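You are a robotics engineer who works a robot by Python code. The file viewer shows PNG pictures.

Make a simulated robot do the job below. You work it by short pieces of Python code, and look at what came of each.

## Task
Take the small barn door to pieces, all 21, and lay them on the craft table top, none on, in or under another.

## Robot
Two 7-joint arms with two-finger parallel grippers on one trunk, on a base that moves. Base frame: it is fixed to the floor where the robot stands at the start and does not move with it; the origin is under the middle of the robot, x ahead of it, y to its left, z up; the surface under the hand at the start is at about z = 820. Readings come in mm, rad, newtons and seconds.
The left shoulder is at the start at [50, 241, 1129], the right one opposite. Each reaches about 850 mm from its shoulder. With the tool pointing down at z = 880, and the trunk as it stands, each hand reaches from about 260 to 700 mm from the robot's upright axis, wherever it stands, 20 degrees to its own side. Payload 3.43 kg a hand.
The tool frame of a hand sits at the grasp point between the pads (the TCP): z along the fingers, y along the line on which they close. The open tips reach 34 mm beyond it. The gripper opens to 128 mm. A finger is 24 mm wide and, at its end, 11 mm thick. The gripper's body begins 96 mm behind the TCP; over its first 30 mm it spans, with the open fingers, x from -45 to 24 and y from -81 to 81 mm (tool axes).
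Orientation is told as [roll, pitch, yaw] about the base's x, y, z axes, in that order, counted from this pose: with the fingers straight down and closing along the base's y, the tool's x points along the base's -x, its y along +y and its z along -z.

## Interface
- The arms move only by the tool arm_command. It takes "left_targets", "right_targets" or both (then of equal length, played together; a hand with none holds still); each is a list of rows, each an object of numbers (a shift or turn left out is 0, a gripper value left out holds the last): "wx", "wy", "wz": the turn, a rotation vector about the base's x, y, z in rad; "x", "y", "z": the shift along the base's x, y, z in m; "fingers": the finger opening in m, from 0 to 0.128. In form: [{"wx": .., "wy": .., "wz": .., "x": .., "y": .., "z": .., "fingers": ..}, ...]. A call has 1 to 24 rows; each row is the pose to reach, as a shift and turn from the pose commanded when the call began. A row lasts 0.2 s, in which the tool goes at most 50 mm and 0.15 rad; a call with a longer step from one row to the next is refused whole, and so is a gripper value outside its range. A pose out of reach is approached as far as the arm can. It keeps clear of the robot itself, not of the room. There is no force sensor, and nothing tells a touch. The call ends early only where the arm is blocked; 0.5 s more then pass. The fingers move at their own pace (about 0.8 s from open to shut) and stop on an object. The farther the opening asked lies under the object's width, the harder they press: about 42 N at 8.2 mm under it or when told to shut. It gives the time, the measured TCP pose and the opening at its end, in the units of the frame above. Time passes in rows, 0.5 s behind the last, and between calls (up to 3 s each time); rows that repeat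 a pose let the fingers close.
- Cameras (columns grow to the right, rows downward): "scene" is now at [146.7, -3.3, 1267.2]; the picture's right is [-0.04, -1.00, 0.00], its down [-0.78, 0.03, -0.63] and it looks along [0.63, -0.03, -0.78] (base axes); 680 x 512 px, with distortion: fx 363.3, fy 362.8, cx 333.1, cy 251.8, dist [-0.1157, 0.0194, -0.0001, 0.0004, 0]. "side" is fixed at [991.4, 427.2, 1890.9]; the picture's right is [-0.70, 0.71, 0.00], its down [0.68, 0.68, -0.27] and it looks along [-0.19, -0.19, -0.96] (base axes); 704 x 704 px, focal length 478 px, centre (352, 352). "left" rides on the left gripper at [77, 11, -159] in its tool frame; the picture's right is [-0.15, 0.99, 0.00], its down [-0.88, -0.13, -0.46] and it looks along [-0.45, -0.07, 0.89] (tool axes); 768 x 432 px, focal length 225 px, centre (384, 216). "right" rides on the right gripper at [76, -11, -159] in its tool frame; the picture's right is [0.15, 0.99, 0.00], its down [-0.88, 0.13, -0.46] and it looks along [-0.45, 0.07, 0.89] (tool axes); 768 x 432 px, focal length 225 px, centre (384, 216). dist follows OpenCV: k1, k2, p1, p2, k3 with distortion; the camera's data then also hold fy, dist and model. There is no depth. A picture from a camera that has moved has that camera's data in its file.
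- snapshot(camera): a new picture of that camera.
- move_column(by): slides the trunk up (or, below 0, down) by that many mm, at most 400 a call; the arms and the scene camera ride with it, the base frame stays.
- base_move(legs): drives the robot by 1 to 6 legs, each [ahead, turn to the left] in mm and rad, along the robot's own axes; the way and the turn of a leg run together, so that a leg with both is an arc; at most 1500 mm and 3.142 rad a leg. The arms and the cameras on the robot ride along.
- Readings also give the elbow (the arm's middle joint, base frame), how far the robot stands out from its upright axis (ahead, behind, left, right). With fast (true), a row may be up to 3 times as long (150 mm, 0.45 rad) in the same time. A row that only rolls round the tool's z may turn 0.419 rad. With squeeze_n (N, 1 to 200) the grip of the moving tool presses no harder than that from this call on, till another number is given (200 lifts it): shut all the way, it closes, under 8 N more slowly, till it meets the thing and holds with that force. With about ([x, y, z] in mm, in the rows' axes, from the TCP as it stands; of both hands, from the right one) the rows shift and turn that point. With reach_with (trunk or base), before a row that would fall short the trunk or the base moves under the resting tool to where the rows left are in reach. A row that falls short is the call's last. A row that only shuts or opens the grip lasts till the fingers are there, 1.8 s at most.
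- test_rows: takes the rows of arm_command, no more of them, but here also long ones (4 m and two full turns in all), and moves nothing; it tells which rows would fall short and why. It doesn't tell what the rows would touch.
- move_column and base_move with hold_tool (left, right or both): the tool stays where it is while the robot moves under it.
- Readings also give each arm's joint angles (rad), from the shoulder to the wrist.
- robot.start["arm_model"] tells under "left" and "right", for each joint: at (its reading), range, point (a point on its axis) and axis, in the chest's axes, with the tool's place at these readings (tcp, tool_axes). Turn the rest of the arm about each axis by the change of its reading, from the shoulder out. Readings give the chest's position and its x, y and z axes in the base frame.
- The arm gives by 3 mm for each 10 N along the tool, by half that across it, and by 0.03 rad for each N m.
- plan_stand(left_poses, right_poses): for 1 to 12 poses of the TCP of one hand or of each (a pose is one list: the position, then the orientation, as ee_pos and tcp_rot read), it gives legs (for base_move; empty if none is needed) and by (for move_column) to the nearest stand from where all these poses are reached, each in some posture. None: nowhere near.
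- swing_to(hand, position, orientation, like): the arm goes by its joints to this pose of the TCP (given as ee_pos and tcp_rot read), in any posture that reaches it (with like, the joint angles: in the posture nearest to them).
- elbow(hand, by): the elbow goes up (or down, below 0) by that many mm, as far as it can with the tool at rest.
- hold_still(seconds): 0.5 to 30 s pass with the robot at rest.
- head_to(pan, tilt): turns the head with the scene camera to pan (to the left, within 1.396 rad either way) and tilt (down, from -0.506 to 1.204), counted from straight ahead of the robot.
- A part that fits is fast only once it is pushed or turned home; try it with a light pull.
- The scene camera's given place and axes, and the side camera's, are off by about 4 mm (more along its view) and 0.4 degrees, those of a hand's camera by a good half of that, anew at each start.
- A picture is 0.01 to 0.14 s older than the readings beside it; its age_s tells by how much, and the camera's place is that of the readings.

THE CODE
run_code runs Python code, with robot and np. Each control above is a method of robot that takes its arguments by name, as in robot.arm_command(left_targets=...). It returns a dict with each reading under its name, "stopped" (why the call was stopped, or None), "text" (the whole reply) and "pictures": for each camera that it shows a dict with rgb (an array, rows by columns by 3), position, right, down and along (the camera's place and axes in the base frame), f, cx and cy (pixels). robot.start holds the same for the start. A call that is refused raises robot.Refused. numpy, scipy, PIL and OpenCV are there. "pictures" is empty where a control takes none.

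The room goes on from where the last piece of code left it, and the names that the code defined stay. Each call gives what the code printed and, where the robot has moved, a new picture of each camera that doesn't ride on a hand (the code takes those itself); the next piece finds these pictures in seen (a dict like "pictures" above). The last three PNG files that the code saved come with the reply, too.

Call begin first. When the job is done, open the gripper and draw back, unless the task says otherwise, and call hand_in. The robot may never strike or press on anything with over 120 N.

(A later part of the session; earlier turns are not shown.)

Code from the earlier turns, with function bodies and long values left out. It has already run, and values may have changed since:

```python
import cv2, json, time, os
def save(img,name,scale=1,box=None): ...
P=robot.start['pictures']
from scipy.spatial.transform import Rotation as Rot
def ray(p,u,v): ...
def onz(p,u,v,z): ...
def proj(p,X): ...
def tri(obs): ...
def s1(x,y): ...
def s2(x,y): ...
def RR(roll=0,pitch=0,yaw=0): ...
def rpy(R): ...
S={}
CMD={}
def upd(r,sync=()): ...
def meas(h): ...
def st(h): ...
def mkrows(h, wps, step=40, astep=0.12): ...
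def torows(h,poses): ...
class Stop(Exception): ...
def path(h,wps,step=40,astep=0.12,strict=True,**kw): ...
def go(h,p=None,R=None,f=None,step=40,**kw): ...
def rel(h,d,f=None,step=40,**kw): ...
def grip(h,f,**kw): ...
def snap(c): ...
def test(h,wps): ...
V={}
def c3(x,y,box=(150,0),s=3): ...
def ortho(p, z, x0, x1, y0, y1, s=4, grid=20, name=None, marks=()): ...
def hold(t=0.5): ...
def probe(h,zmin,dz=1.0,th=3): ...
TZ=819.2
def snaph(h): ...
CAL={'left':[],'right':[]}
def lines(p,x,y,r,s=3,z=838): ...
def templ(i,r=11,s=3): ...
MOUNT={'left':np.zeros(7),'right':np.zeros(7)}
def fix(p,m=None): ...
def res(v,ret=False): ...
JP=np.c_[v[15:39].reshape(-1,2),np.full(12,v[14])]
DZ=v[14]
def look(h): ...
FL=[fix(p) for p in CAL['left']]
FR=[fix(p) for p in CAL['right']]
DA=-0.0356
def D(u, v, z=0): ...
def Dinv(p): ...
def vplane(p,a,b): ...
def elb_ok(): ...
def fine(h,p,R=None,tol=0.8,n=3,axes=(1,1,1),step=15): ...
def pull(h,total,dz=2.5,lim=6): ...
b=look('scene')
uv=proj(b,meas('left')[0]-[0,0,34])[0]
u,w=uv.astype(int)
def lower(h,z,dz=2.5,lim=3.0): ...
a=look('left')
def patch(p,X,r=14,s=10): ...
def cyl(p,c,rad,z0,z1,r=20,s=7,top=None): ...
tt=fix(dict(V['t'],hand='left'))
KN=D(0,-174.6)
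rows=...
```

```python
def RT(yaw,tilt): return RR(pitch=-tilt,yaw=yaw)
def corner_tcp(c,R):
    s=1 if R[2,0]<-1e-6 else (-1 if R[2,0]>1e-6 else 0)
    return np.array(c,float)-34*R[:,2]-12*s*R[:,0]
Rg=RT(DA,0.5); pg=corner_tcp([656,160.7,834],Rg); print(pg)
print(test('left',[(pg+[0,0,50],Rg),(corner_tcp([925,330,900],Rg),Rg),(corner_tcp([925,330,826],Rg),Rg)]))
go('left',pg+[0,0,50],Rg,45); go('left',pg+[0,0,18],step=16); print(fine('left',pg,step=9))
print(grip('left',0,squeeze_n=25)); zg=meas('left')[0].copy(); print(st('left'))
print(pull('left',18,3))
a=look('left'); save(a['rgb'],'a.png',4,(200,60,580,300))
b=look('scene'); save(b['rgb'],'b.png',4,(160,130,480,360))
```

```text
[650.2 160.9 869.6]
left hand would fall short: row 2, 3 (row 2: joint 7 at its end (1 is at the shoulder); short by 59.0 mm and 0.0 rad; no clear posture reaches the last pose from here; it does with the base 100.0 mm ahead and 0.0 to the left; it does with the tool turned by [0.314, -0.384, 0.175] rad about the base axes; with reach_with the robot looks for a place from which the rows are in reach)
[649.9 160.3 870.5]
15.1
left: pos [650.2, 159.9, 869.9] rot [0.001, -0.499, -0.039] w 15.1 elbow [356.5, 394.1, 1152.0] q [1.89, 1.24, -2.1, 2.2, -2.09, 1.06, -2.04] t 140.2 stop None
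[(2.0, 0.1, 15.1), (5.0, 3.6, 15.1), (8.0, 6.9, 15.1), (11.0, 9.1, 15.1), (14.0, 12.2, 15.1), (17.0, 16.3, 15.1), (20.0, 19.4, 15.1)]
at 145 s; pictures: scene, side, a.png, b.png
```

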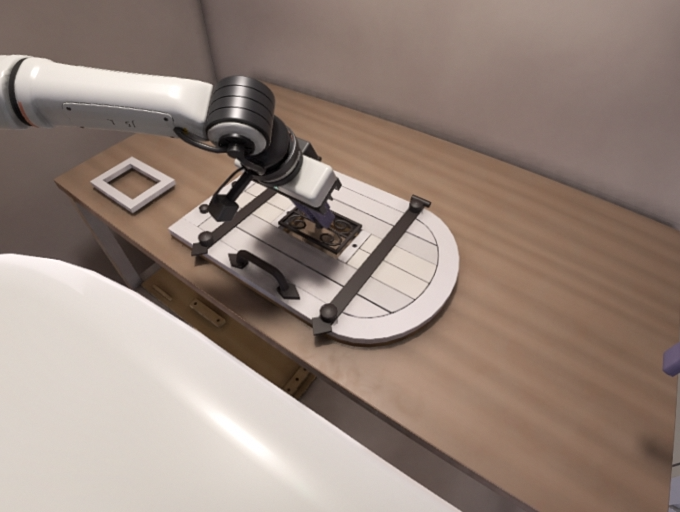

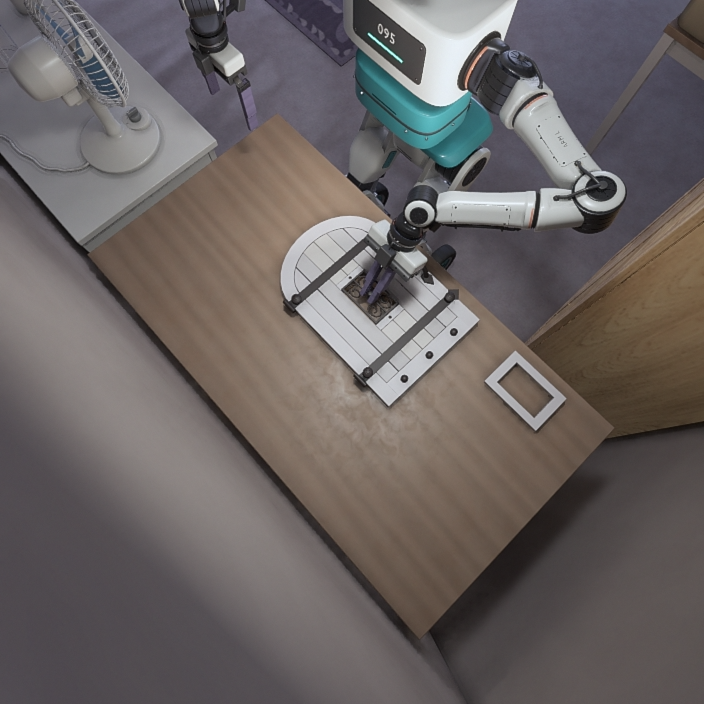

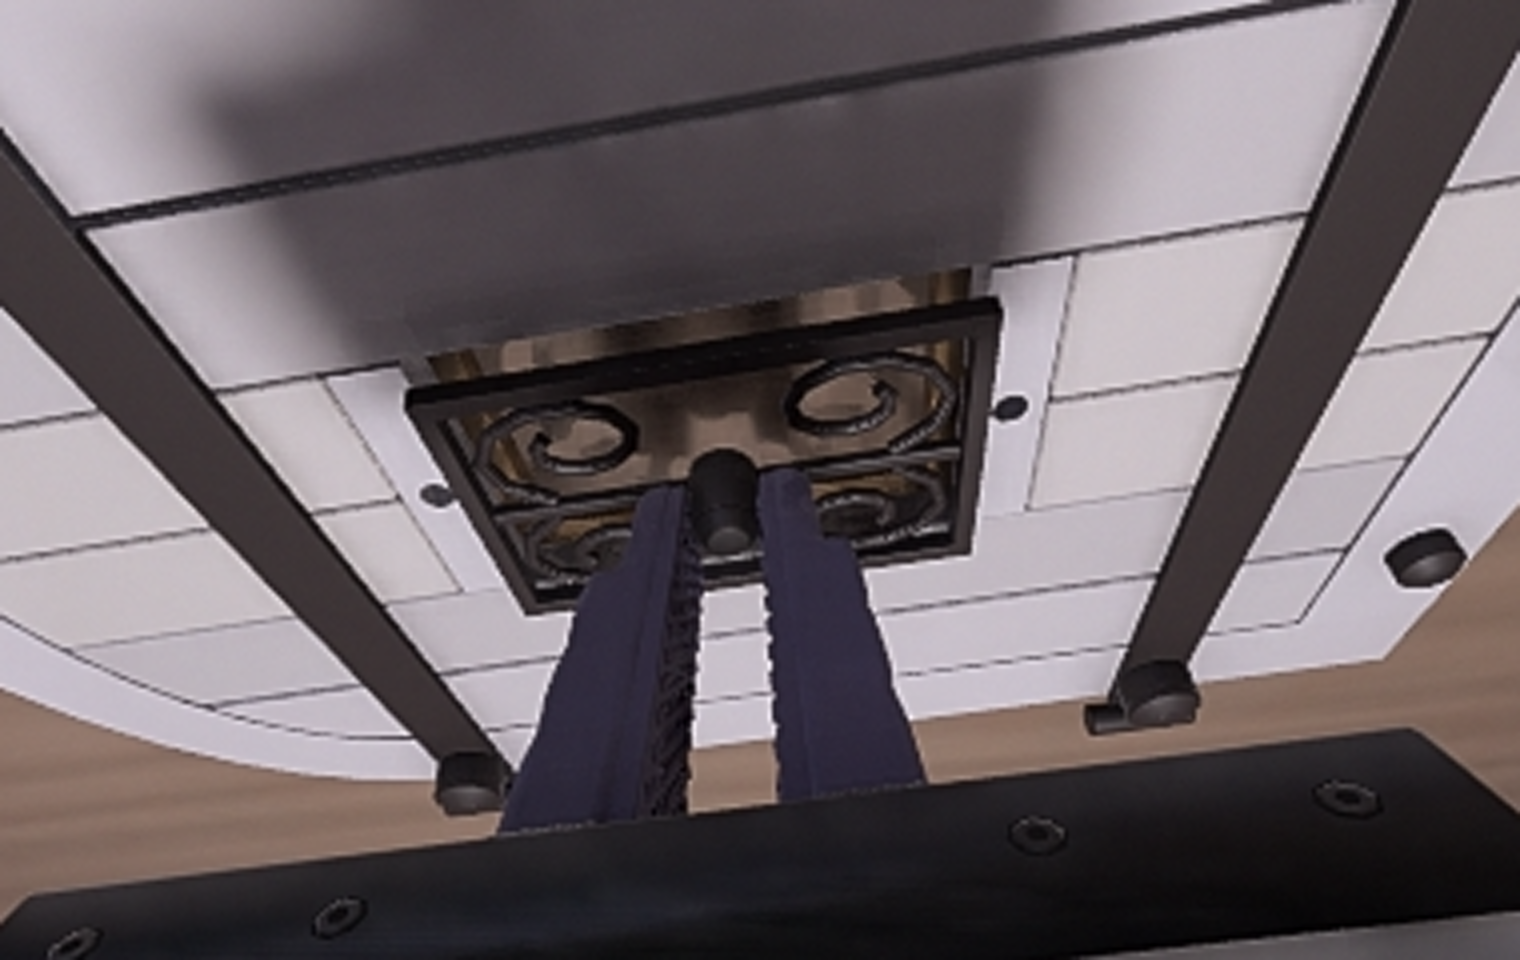

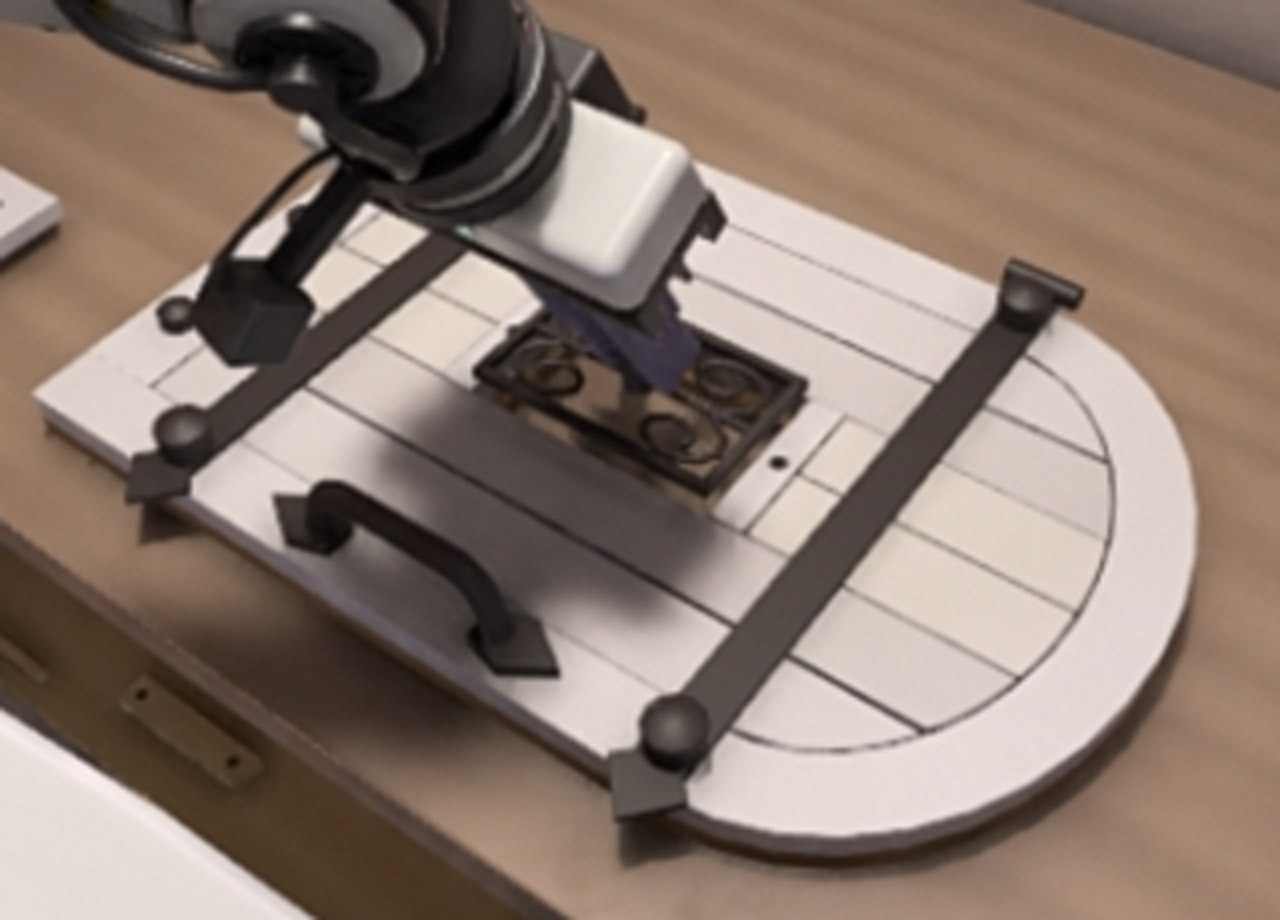

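```python
rel('left',[0,0,45],step=20)
R2=RT(0.35,0.5)
for tgt in ([895,300],[885,290],[880,270]):
    t=test('left',[([*tgt,925],R2),([*tgt,858],R2)]); print(tgt,t)
    if 'short' not in t: break
else: raise Stop('no')
go('left',[*tgt,925],R2,step=30); go('left',[*tgt,873],step=20); print(lower('left',859)); print(st('left'))
grip('left',35); rel('left',[-10,0,60],step=20)
a=look('left'); save(a['rgb'],'a.png',3,(150,0,650,300))
go('left',[700,170,930],RR(yaw=DA),128); hold()
a=look('left'); V['w2']=a; ortho(a,828,590,730,60,260,6,name='c.png');
```

```text
[895, 300] every row is in reach
[(870.5, 871.3), (868.0, 867.2), (865.5, 864.5), (863.0, 862.6), (860.5, 860.0), (859.5, 860.2), (858.3, 860.1), (857.2, 860.1), (856.1, 860.1)]
left: pos [894.7, 298.1, 860.1] rot [0.001, -0.504, 0.345] w 15.2 elbow [493.9, 279.9, 1124.7] q [1.61, 0.67, -1.94, 0.8, -1.58, 0.91, -2.55] t 154.0 stop None
at 158 s; pictures: scene, side, a.png, c.png
```

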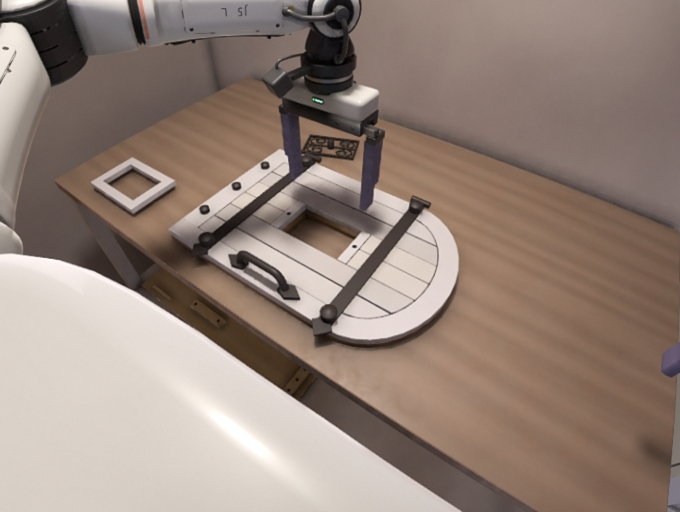

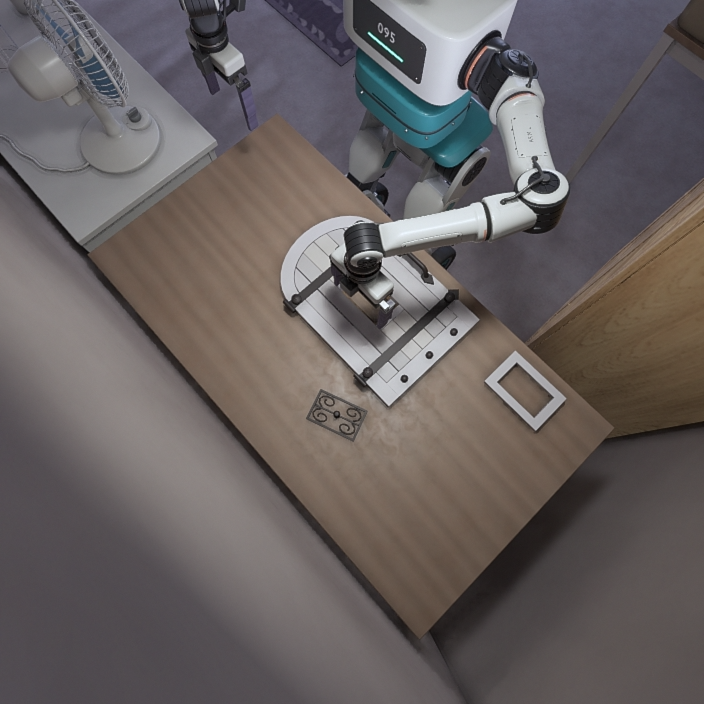

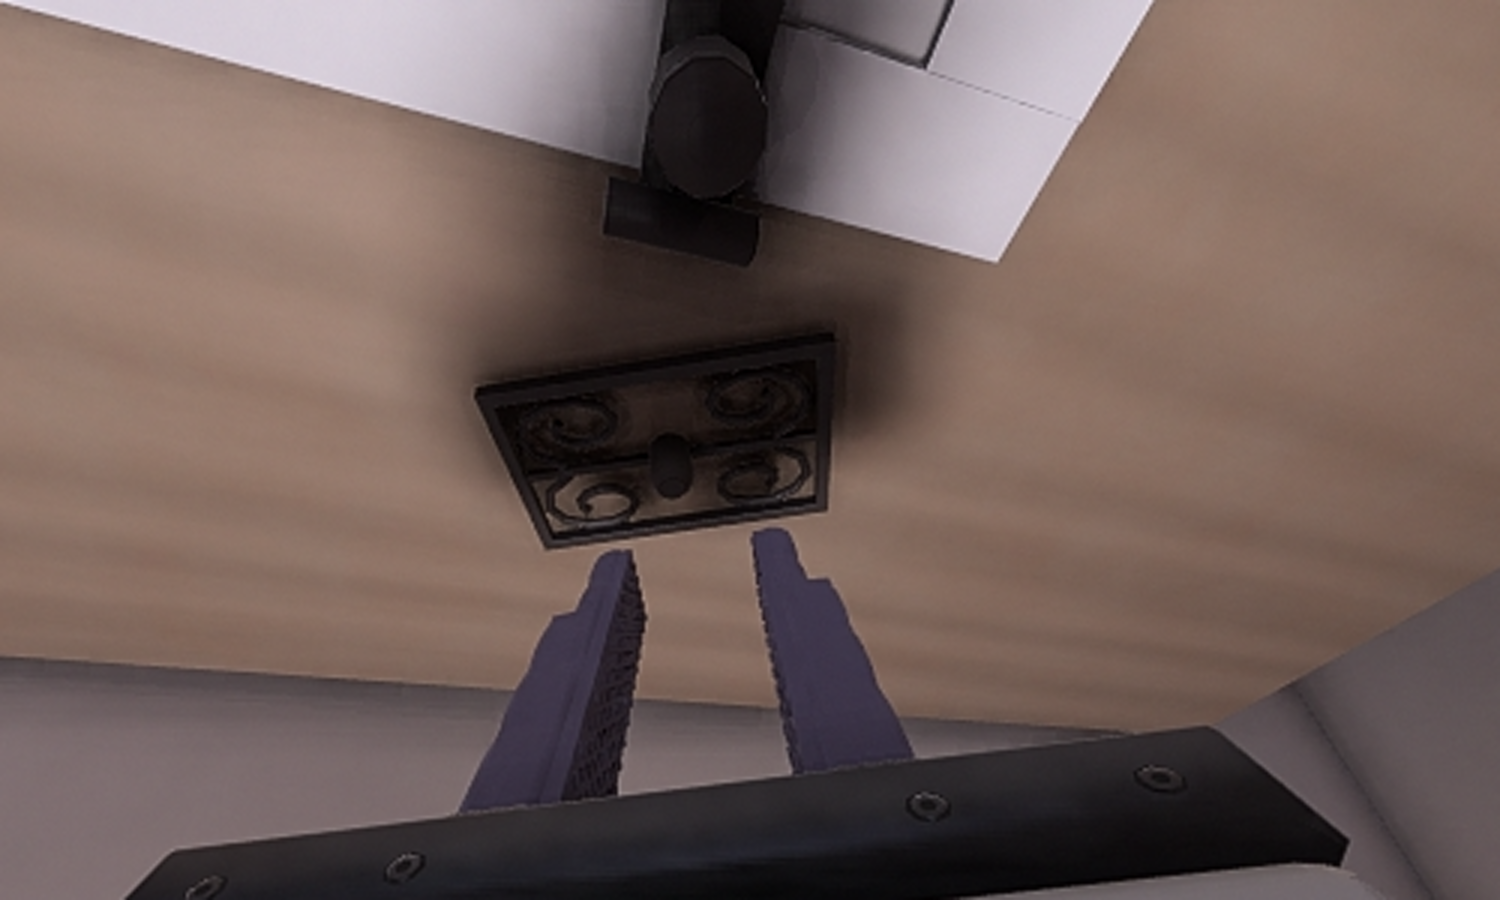

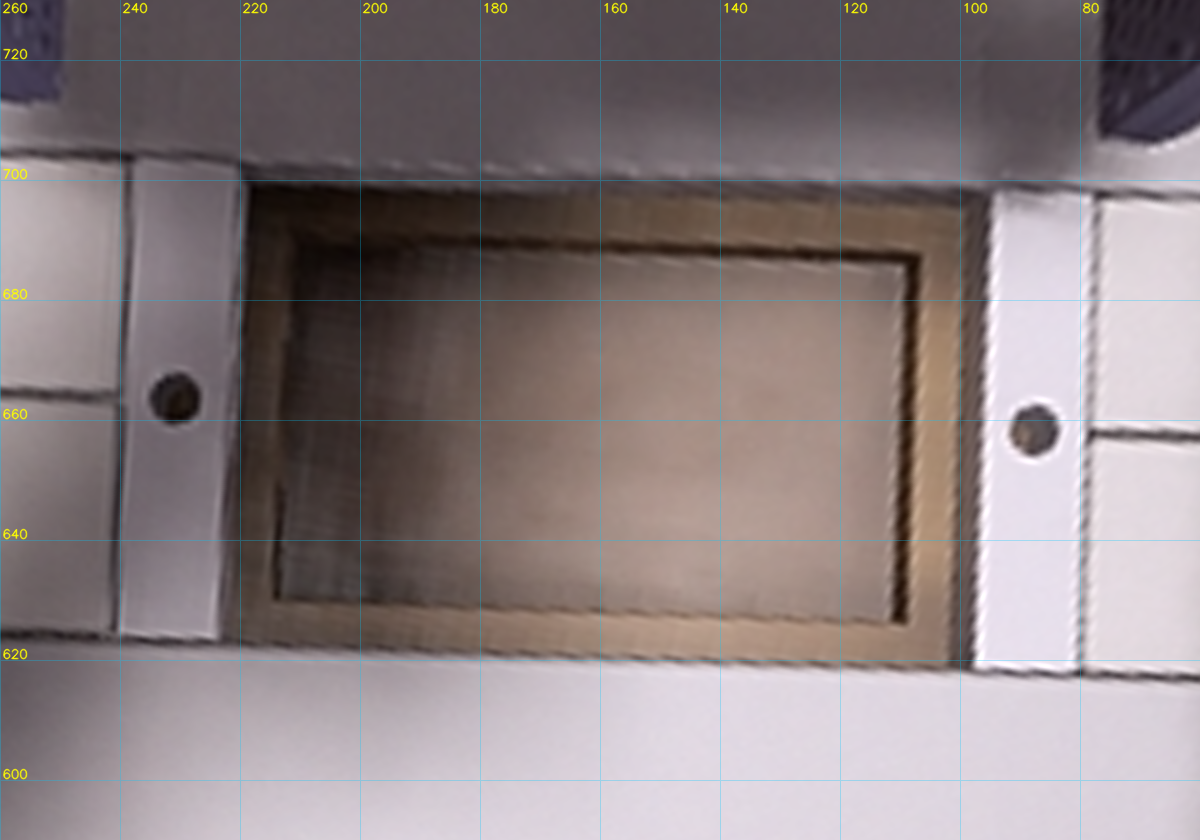

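```python
def door_pose(p,verbose=True):
    # measures door offset from joint lines that are still there; returns ortho for viewing
    return ortho(p,DZ,490,830,-90,400,3,name='c.png',marks=[tuple(j[:2]) for j in JP])
Rs=RR(yaw=0.7)
c=D(0.6,20)
go('left',[c[0],c[1],915],Rs,36); print(st('left'),elb_ok())
a=look('left'); ortho(a,846,560,770,300,400,5,name='c.png',marks=[D(0.6,20),D(80.6,20),D(-79.4,20)])
go('left',[c[0],c[1],888],step=15); print(fine('left',[c[0],c[1],875.3],step=7))
print(grip('left',0,squeeze_n=25)); print(st('left'))
print(pull('left',9,3))
a=look('left'); save(a['rgb'],'a.png',4,(200,60,580,300))
b=look('scene'); save(b['rgb'],'b.png',4,(120,110,440,340))
```

```text
left: pos [662.6, 353.0, 913.4] rot [0.002, -0.002, 0.699] w 73.6 elbow [368.9, 390.4, 1163.5] q [1.94, 1.2, -2.0, 1.38, -1.43, 1.51, -2.26] t 160.4 stop None 99
[664.9 353.5 877.8]
16.7
left: pos [664.9, 355.0, 878.1] rot [0.001, -0.002, 0.7] w 16.7 elbow [368.6, 385.9, 1154.6] q [1.88, 1.19, -2.04, 1.37, -1.42, 1.41, -2.27] t 165.6 stop None
[(-3.2, 0.0, 16.7), (-0.2, 0.0, 16.5), (2.8, 2.2, 16.5), (5.8, 6.5, 16.5), (8.8, 9.2, 16.5), (11.8, 13.8, 16.5)]
at 169 s; pictures: scene, side, c.png, a.png, b.png
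```

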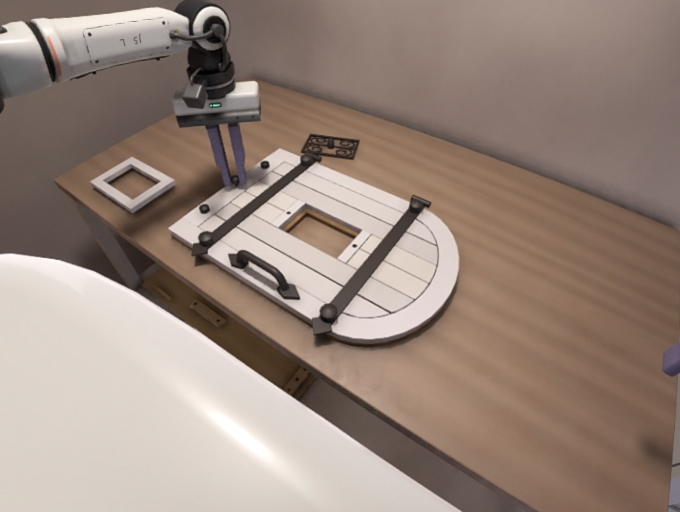

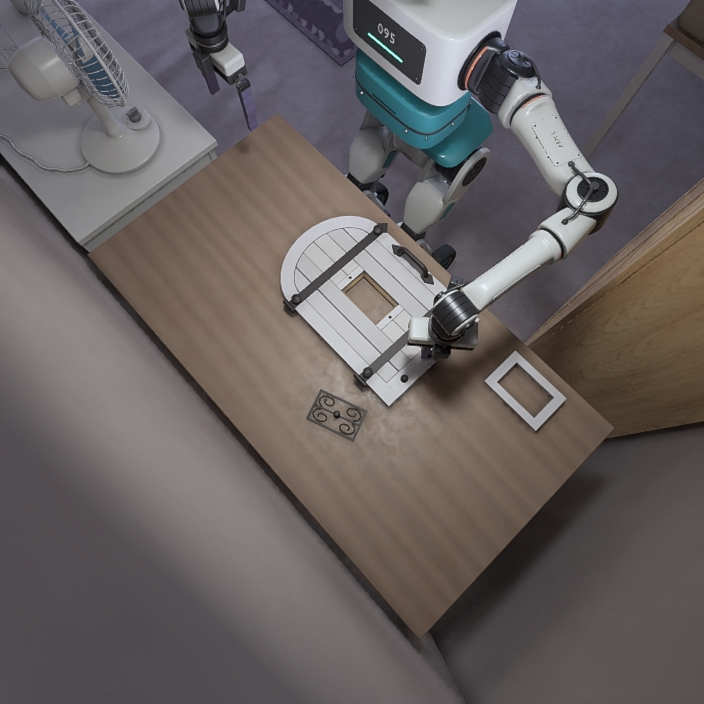

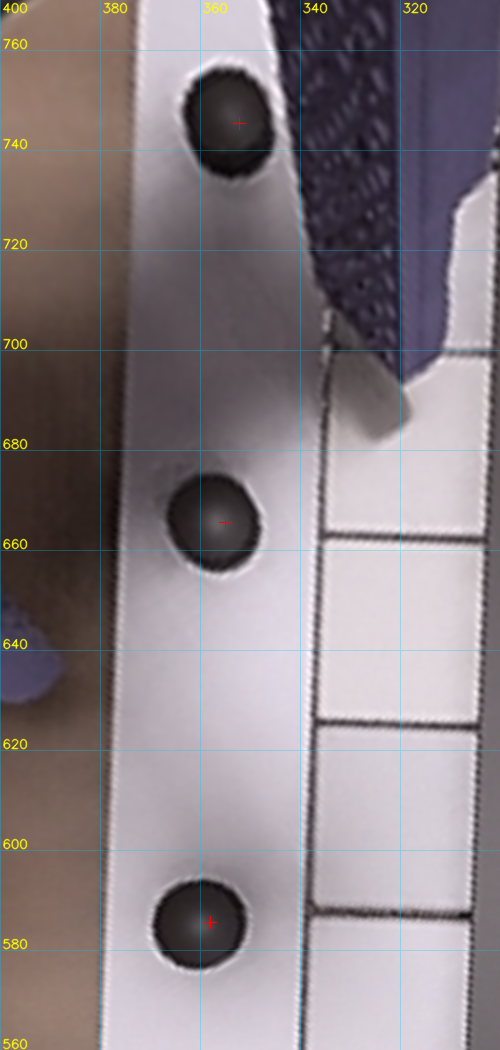

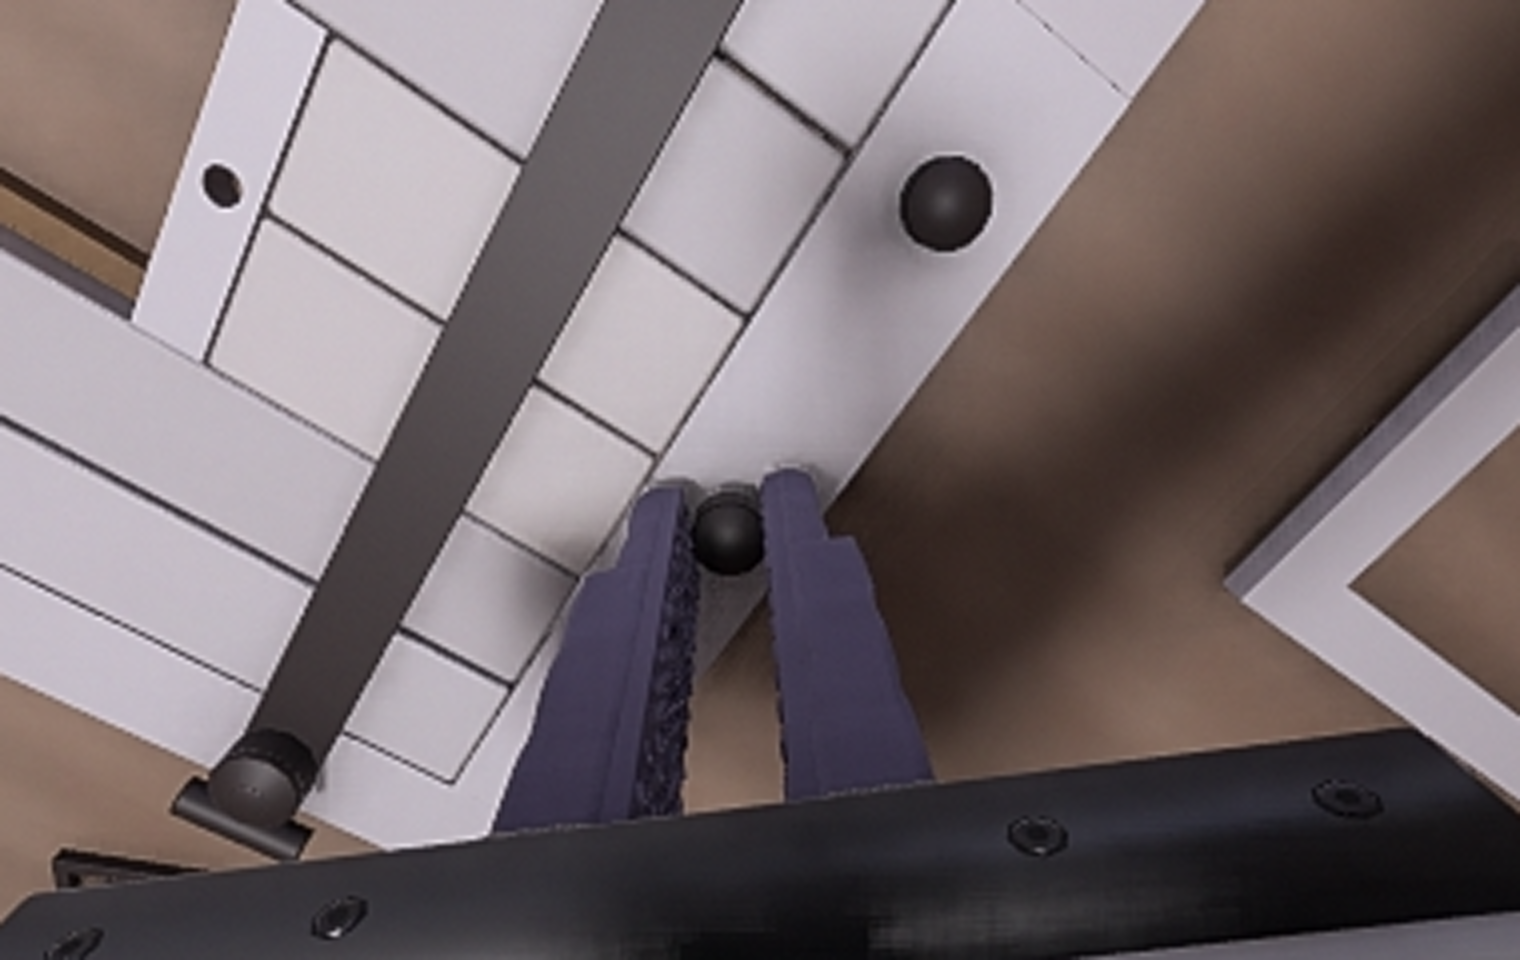

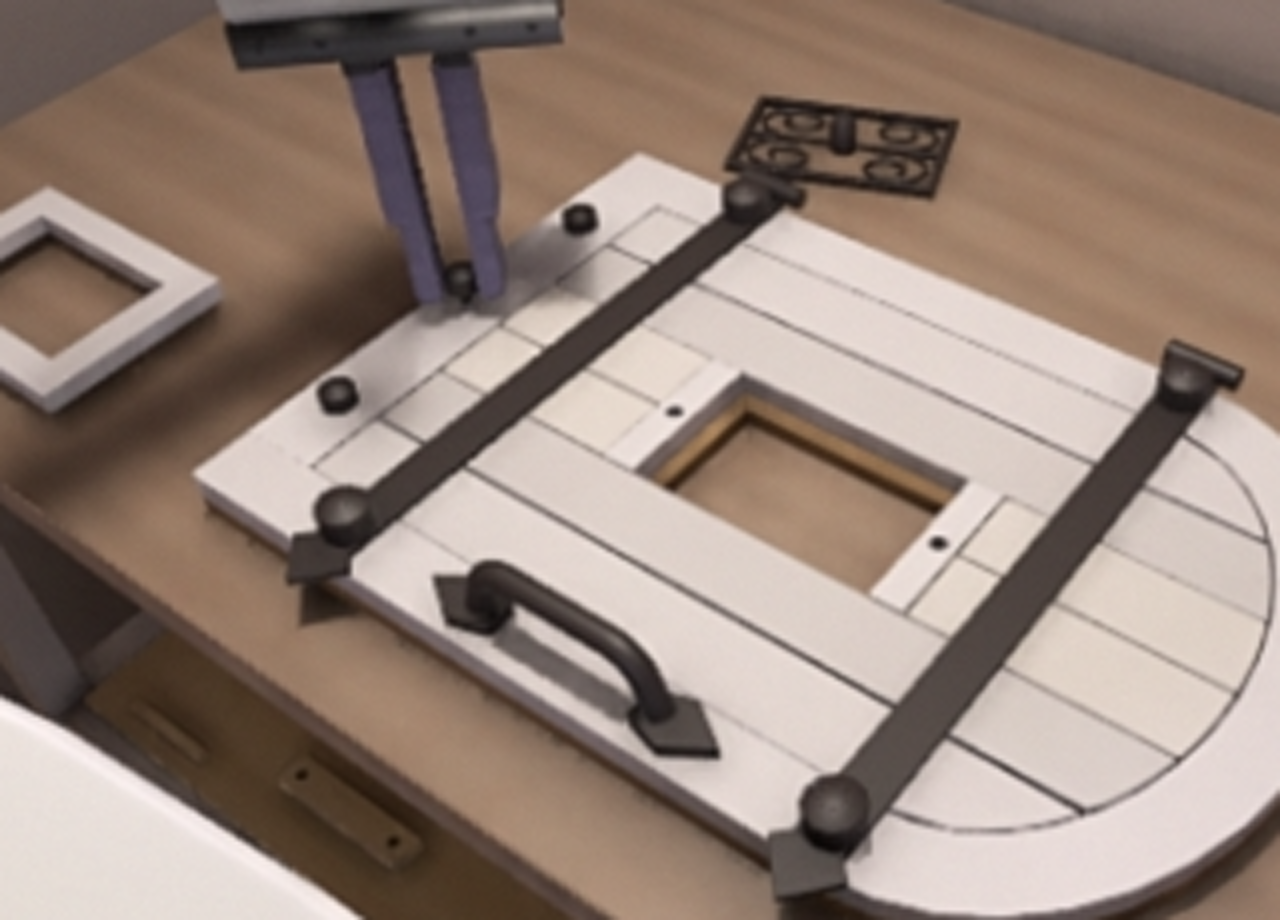

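```python
for h in('left','right'):
    p=CAL[h][0]; A=np.stack([p['right'],p['down'],p['along']],1); MOUNT[h][:3]+=A.T@np.array([0,0,3.1])
for nm,p in[('side',P['side']),('scene',P['scene'])]:
    A=np.stack([p['right'],p['down'],p['along']],1); MOUNT[nm][:3]+=A.T@np.array([0,0,3.1])
DZ=843.7; JP[:,2]=DZ
FL=[fix(p) for p in CAL['left']]; FR=[fix(p) for p in CAL['right']]
rel('left',[0,0,40],step=14)
go('left',[640,100,1200],RR(yaw=0.3)); hold(); print(st('left'))
upd(robot.head_to(pan=0.62,tilt=0.4))
b=look('scene'); uv=proj(b,meas('left')[0]-[0,0,34])[0]; u,w=uv.astype(int)
save(b['rgb'],'b.png',10,(u-50,w-40,u+50,w+40)); print(np.linalg.norm(b['position']-meas('left')[0])/363, b['position'])
upd(robot.head_to(pan=0.45,tilt=0.8));
```

```text
left: pos [638.2, 100.0, 1199.6] rot [-0.002, 0.0, 0.299] w 16.5 elbow [415.8, 265.2, 1324.5] q [2.44, 0.61, -1.95, 1.3, -0.94, 1.91, -2.15] t 172.8 stop None
1.0615673544195503 [ 318.3  -84.4 1309.8]
at 175 s; pictures: scene, side, b.png
```

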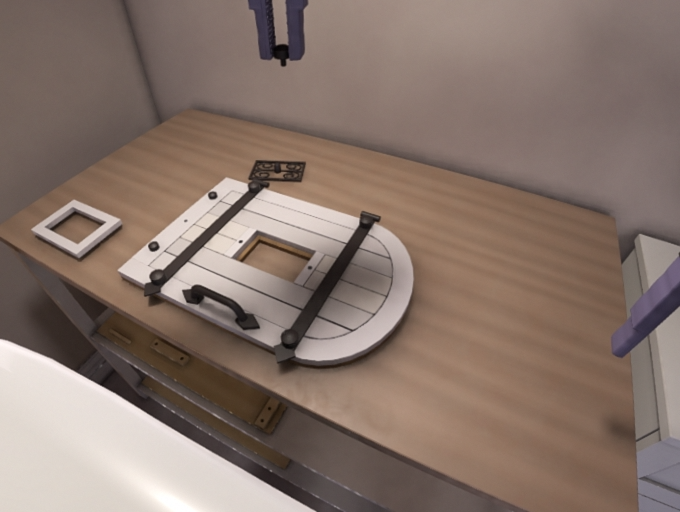

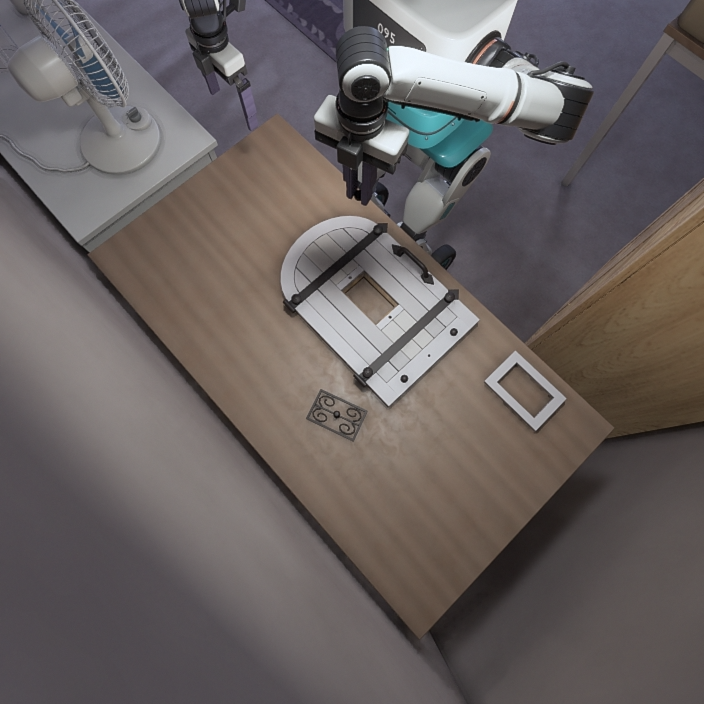

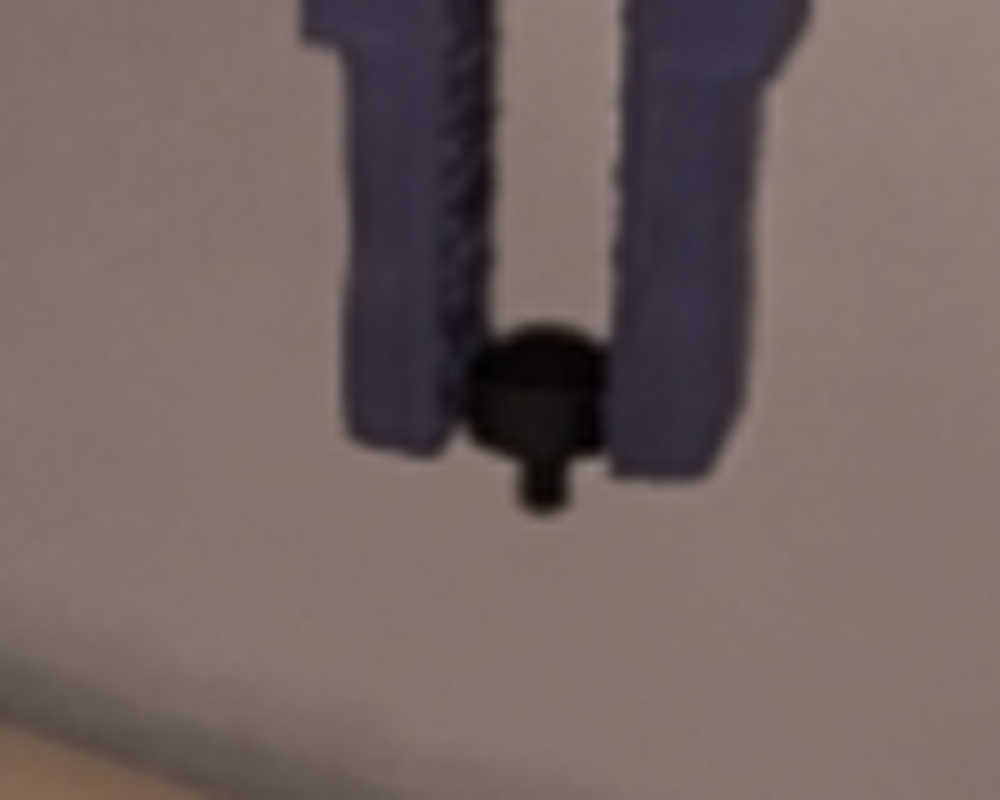

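```python
def RT2(az,tilt,spin=np.pi): # lean toward azimuth az, tool spun about its axis
    return Rot.from_euler('z',az).as_matrix()@Rot.from_euler('y',-tilt).as_matrix()@RR(yaw=spin)
def lay_small(h,xy,az,tilt,low,openw,via=None):
    # low: how far the lowest point (finger corner or part) lies under the tip centre
    R=RT2(az,tilt); tip=np.array([*xy,TZ+low]); p=tip-34*R[:,2]
    y0=rpy(CMD[h][1])[2]
    mid=RR(yaw=az+np.pi*0.6)
    wps=[((730,xy[1]*0.5+60,980),mid,None),((800,xy[1],970),RT2(az,tilt*0.4),None),(p+[0,0,70],R,None)]
    t=test(h,[(w[0],w[1]) for w in wps]+[(p,R)])
    if 'short' in t: raise Stop(t)
    path(h,wps,step=35); go(h,p+[0,0,11],step=20); print(lower(h,p[2]-0.5,lim=2.5)); print(st(h))
    a=look(h); w=S[h+'_gripper_width']
    grip(h,w+4); grip(h,openw); hold(1.0); b=look(h)
    rel(h,[-15,0,60],step=15); hold(1.0); c=look(h)
    save(np.hstack([cv2.resize(q['rgb'][60:260,280:490],None,fx=2.4,fy=2.4,interpolation=cv2.INTER_CUBIC) for q in(a,b,c)]),'a.png')
    path(h,[((800,xy[1],970),RT2(az,tilt*0.4),None),((720,xy[1]*0.5+80,970),mid,None)])
lay_small('left',(975,170),0.1,0.94,9.3,40)
```

```text
[(857.1, 857.6), (854.6, 854.8), (852.1, 853.2), (849.6, 849.5), (848.1, 849.4), (846.8, 849.4)]
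left: pos [946.5, 166.0, 849.4] rot [-0.001, 0.942, -3.039] w 16.5 elbow [508.4, 252.3, 1116.2] q [1.57, 0.57, -2.11, 1.08, -2.41, 0.52, 1.43] t 186.3 stop None
at 195 s; pictures: scene, side, a.png
```

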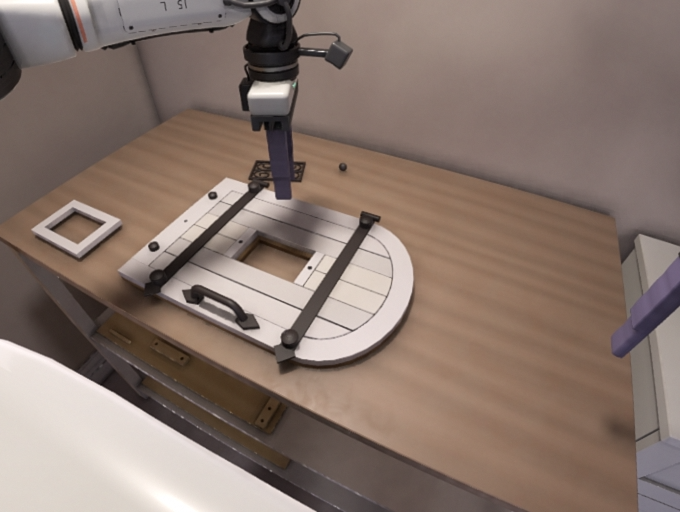

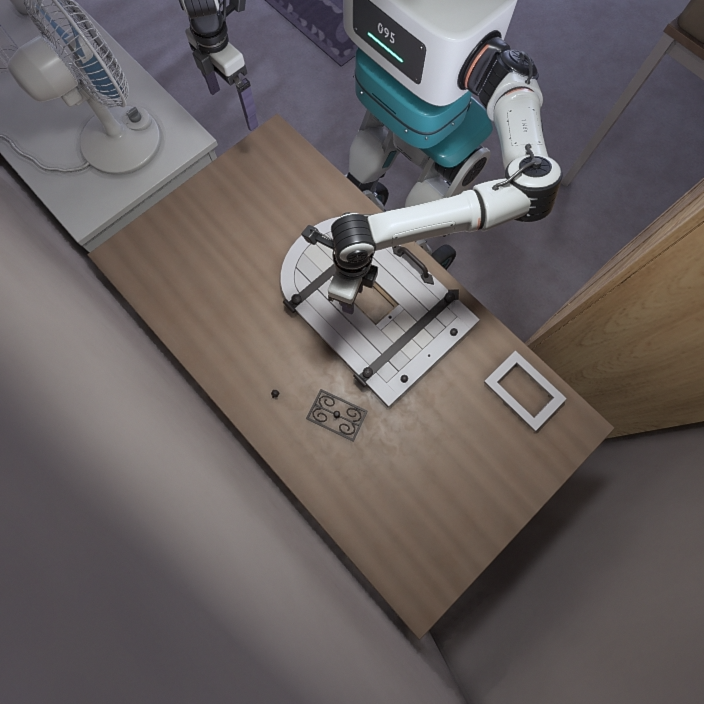

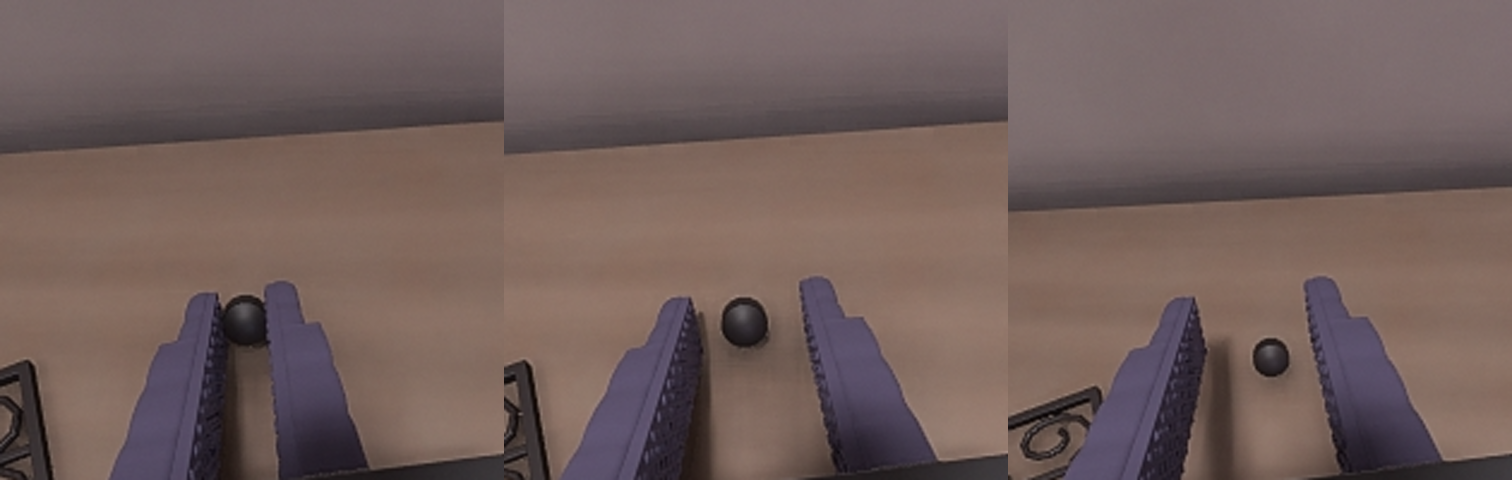

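```python
def find_round(p,c,z,rad,r=22,s=5):
    im=ortho(p,z,c[0]-r,c[0]+r,c[1]-r,c[1]+r,s,grid=0); g=cv2.cvtColor(im,cv2.COLOR_RGB2GRAY).astype(np.float32)
    n=int((rad+3)*s); yy,xx=np.mgrid[-n:n+1,-n:n+1]; T=(np.hypot(xx,yy)>rad*s).astype(np.float32)
    m=cv2.matchTemplate(g,T,cv2.TM_CCOEFF_NORMED); _,mx,_,loc=cv2.minMaxLoc(m)
    return np.array([c[0]+r-(loc[1]+n+.5)/s,c[1]+r-(loc[0]+n+.5)/s]),mx
def pick_stud(c,yaw):
    R=RR(yaw=yaw); go('left',[c[0],c[1],915],R,40); hold(); print(st('left'),elb_ok())
    a=look('left'); c2,mx=find_round(a,c,847.5,9.2); print(c,c2,mx)
    if mx<0.6 or np.linalg.norm(c2-c[:2])>6: raise Stop('stud?')
    fine('left',[*c2,886],step=15,axes=(1,1,0)); rel('left',[0,0,-4]); print(lower('left',877.8,dz=2,lim=2))
    print(grip('left',0,squeeze_n=25),st('left'))
    o=pull('left',12,3); print(o)
    if o[-1][0]-o[-1][1]>5 or not 15<S['left_gripper_width']<19: raise Stop('pull')
    rel('left',[0,0,50],step=15)
pick_stud(D(80.6,20),0.7)
lay_small('left',(975,105),0.0,0.94,9.3,40)
```

```text
left: pos [743.9, 351.6, 916.2] rot [0.0, 0.003, 0.703] w 40.4 elbow [443.5, 333.5, 1167.3] q [1.79, 0.9, -1.94, 0.9, -1.34, 1.5, -2.44] t 198.5 stop None 191
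[745.5 352.2   0. ] [746.8 353.5] 0.8873862028121948
[(880.0, 879.4), (878.4, 878.1)]
17.1 left: pos [746.9, 353.1, 878.1] rot [0.001, -0.005, 0.704] w 17.1 elbow [450.1, 331.5, 1151.1] q [1.71, 0.89, -1.94, 0.89, -1.34, 1.42, -2.44] t 204.0 stop None
[(3.3, 3.2, 17.0), (6.3, 6.3, 17.0), (9.3, 8.7, 17.0), (12.3, 12.0, 17.0)]
[(857.1, 859.2), (854.6, 856.3), (852.1, 852.5), (849.6, 850.6), (847.1, 849.5), (845.6, 849.5)]
left: pos [947.0, 102.3, 849.5] rot [0.0, 0.944, -3.14] w 17.0 elbow [517.7, 231.9, 1119.4] q [1.56, 0.5, -2.09, 1.09, -2.43, 0.51, 1.42] t 218.7 stop None
at 228 s; pictures: scene, side, a.png
```

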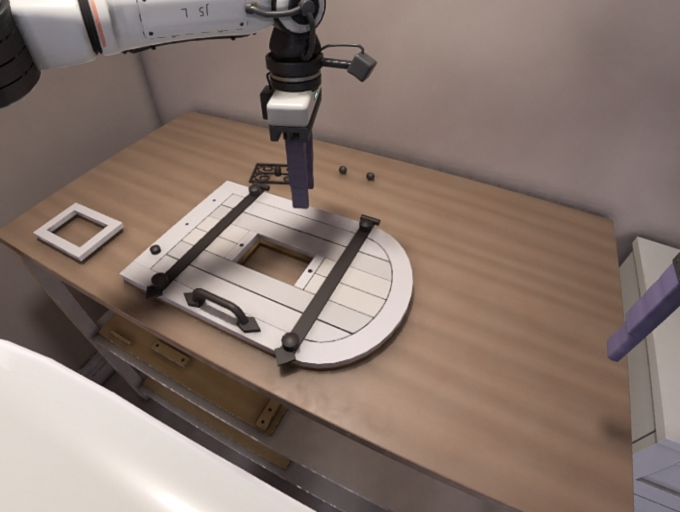

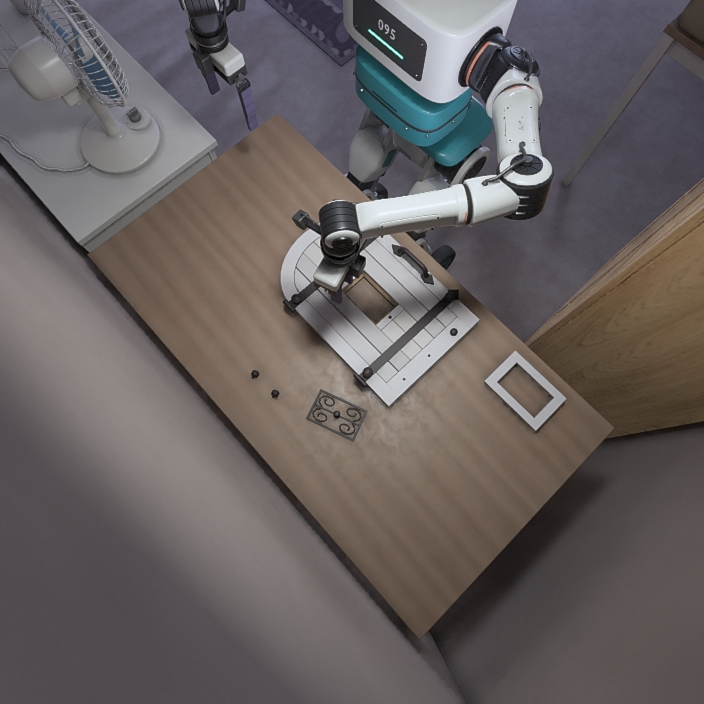

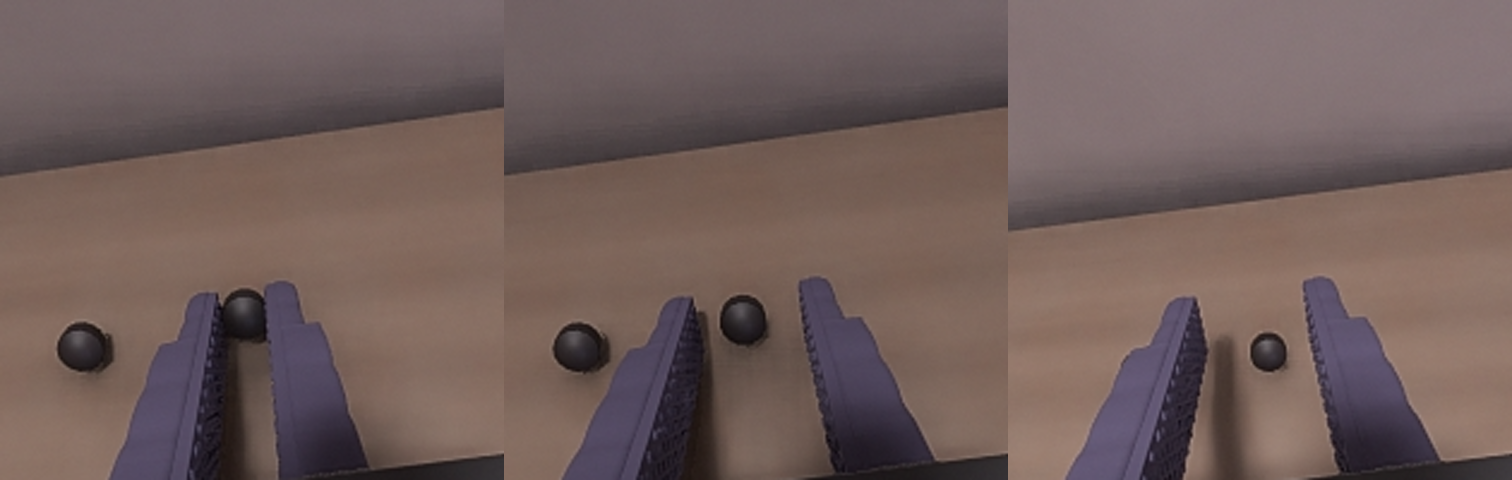

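```python
assert S['left_gripper_width']>30
pick_stud(D(-79.4,20),0.7)
lay_small('left',(972,40),-0.05,0.94,9.3,40)
```

```text
left: pos [584.8, 357.0, 915.2] rot [0.0, 0.001, 0.698] w 39.6 elbow [288.6, 415.0, 1145.2] q [1.97, 1.48, -1.96, 1.71, -1.53, 1.58, -2.18] t 230.7 stop None 42
[585.6 357.9   0. ] [585.9 359.8] 0.6626162528991699
[(880.0, 879.5), (878.3, 879.4), (876.7, 878.1)]
17.0 left: pos [587.5, 360.1, 877.8] rot [-0.003, -0.002, 0.697] w 17.0 elbow [290.3, 412.8, 1143.2] q [1.89, 1.47, -1.99, 1.69, -1.55, 1.47, -2.2] t 235.2 stop None
[(1.9, 1.7, 17.0), (4.9, 3.6, 17.0), (7.9, 6.9, 17.0), (10.9, 11.4, 17.0), (13.9, 15.0, 17.0)]
[(857.1, 857.5), (854.6, 855.6), (852.1, 853.9), (849.6, 851.3), (847.1, 849.9)]
left: pos [943.9, 39.5, 849.9] rot [0.0, 0.943, 3.091] w 17.0 elbow [529.5, 201.4, 1122.1] q [1.58, 0.38, -2.14, 1.09, -2.42, 0.53, 1.48] t 249.1 stop None
at 258 s; pictures: scene, side, a.png
```

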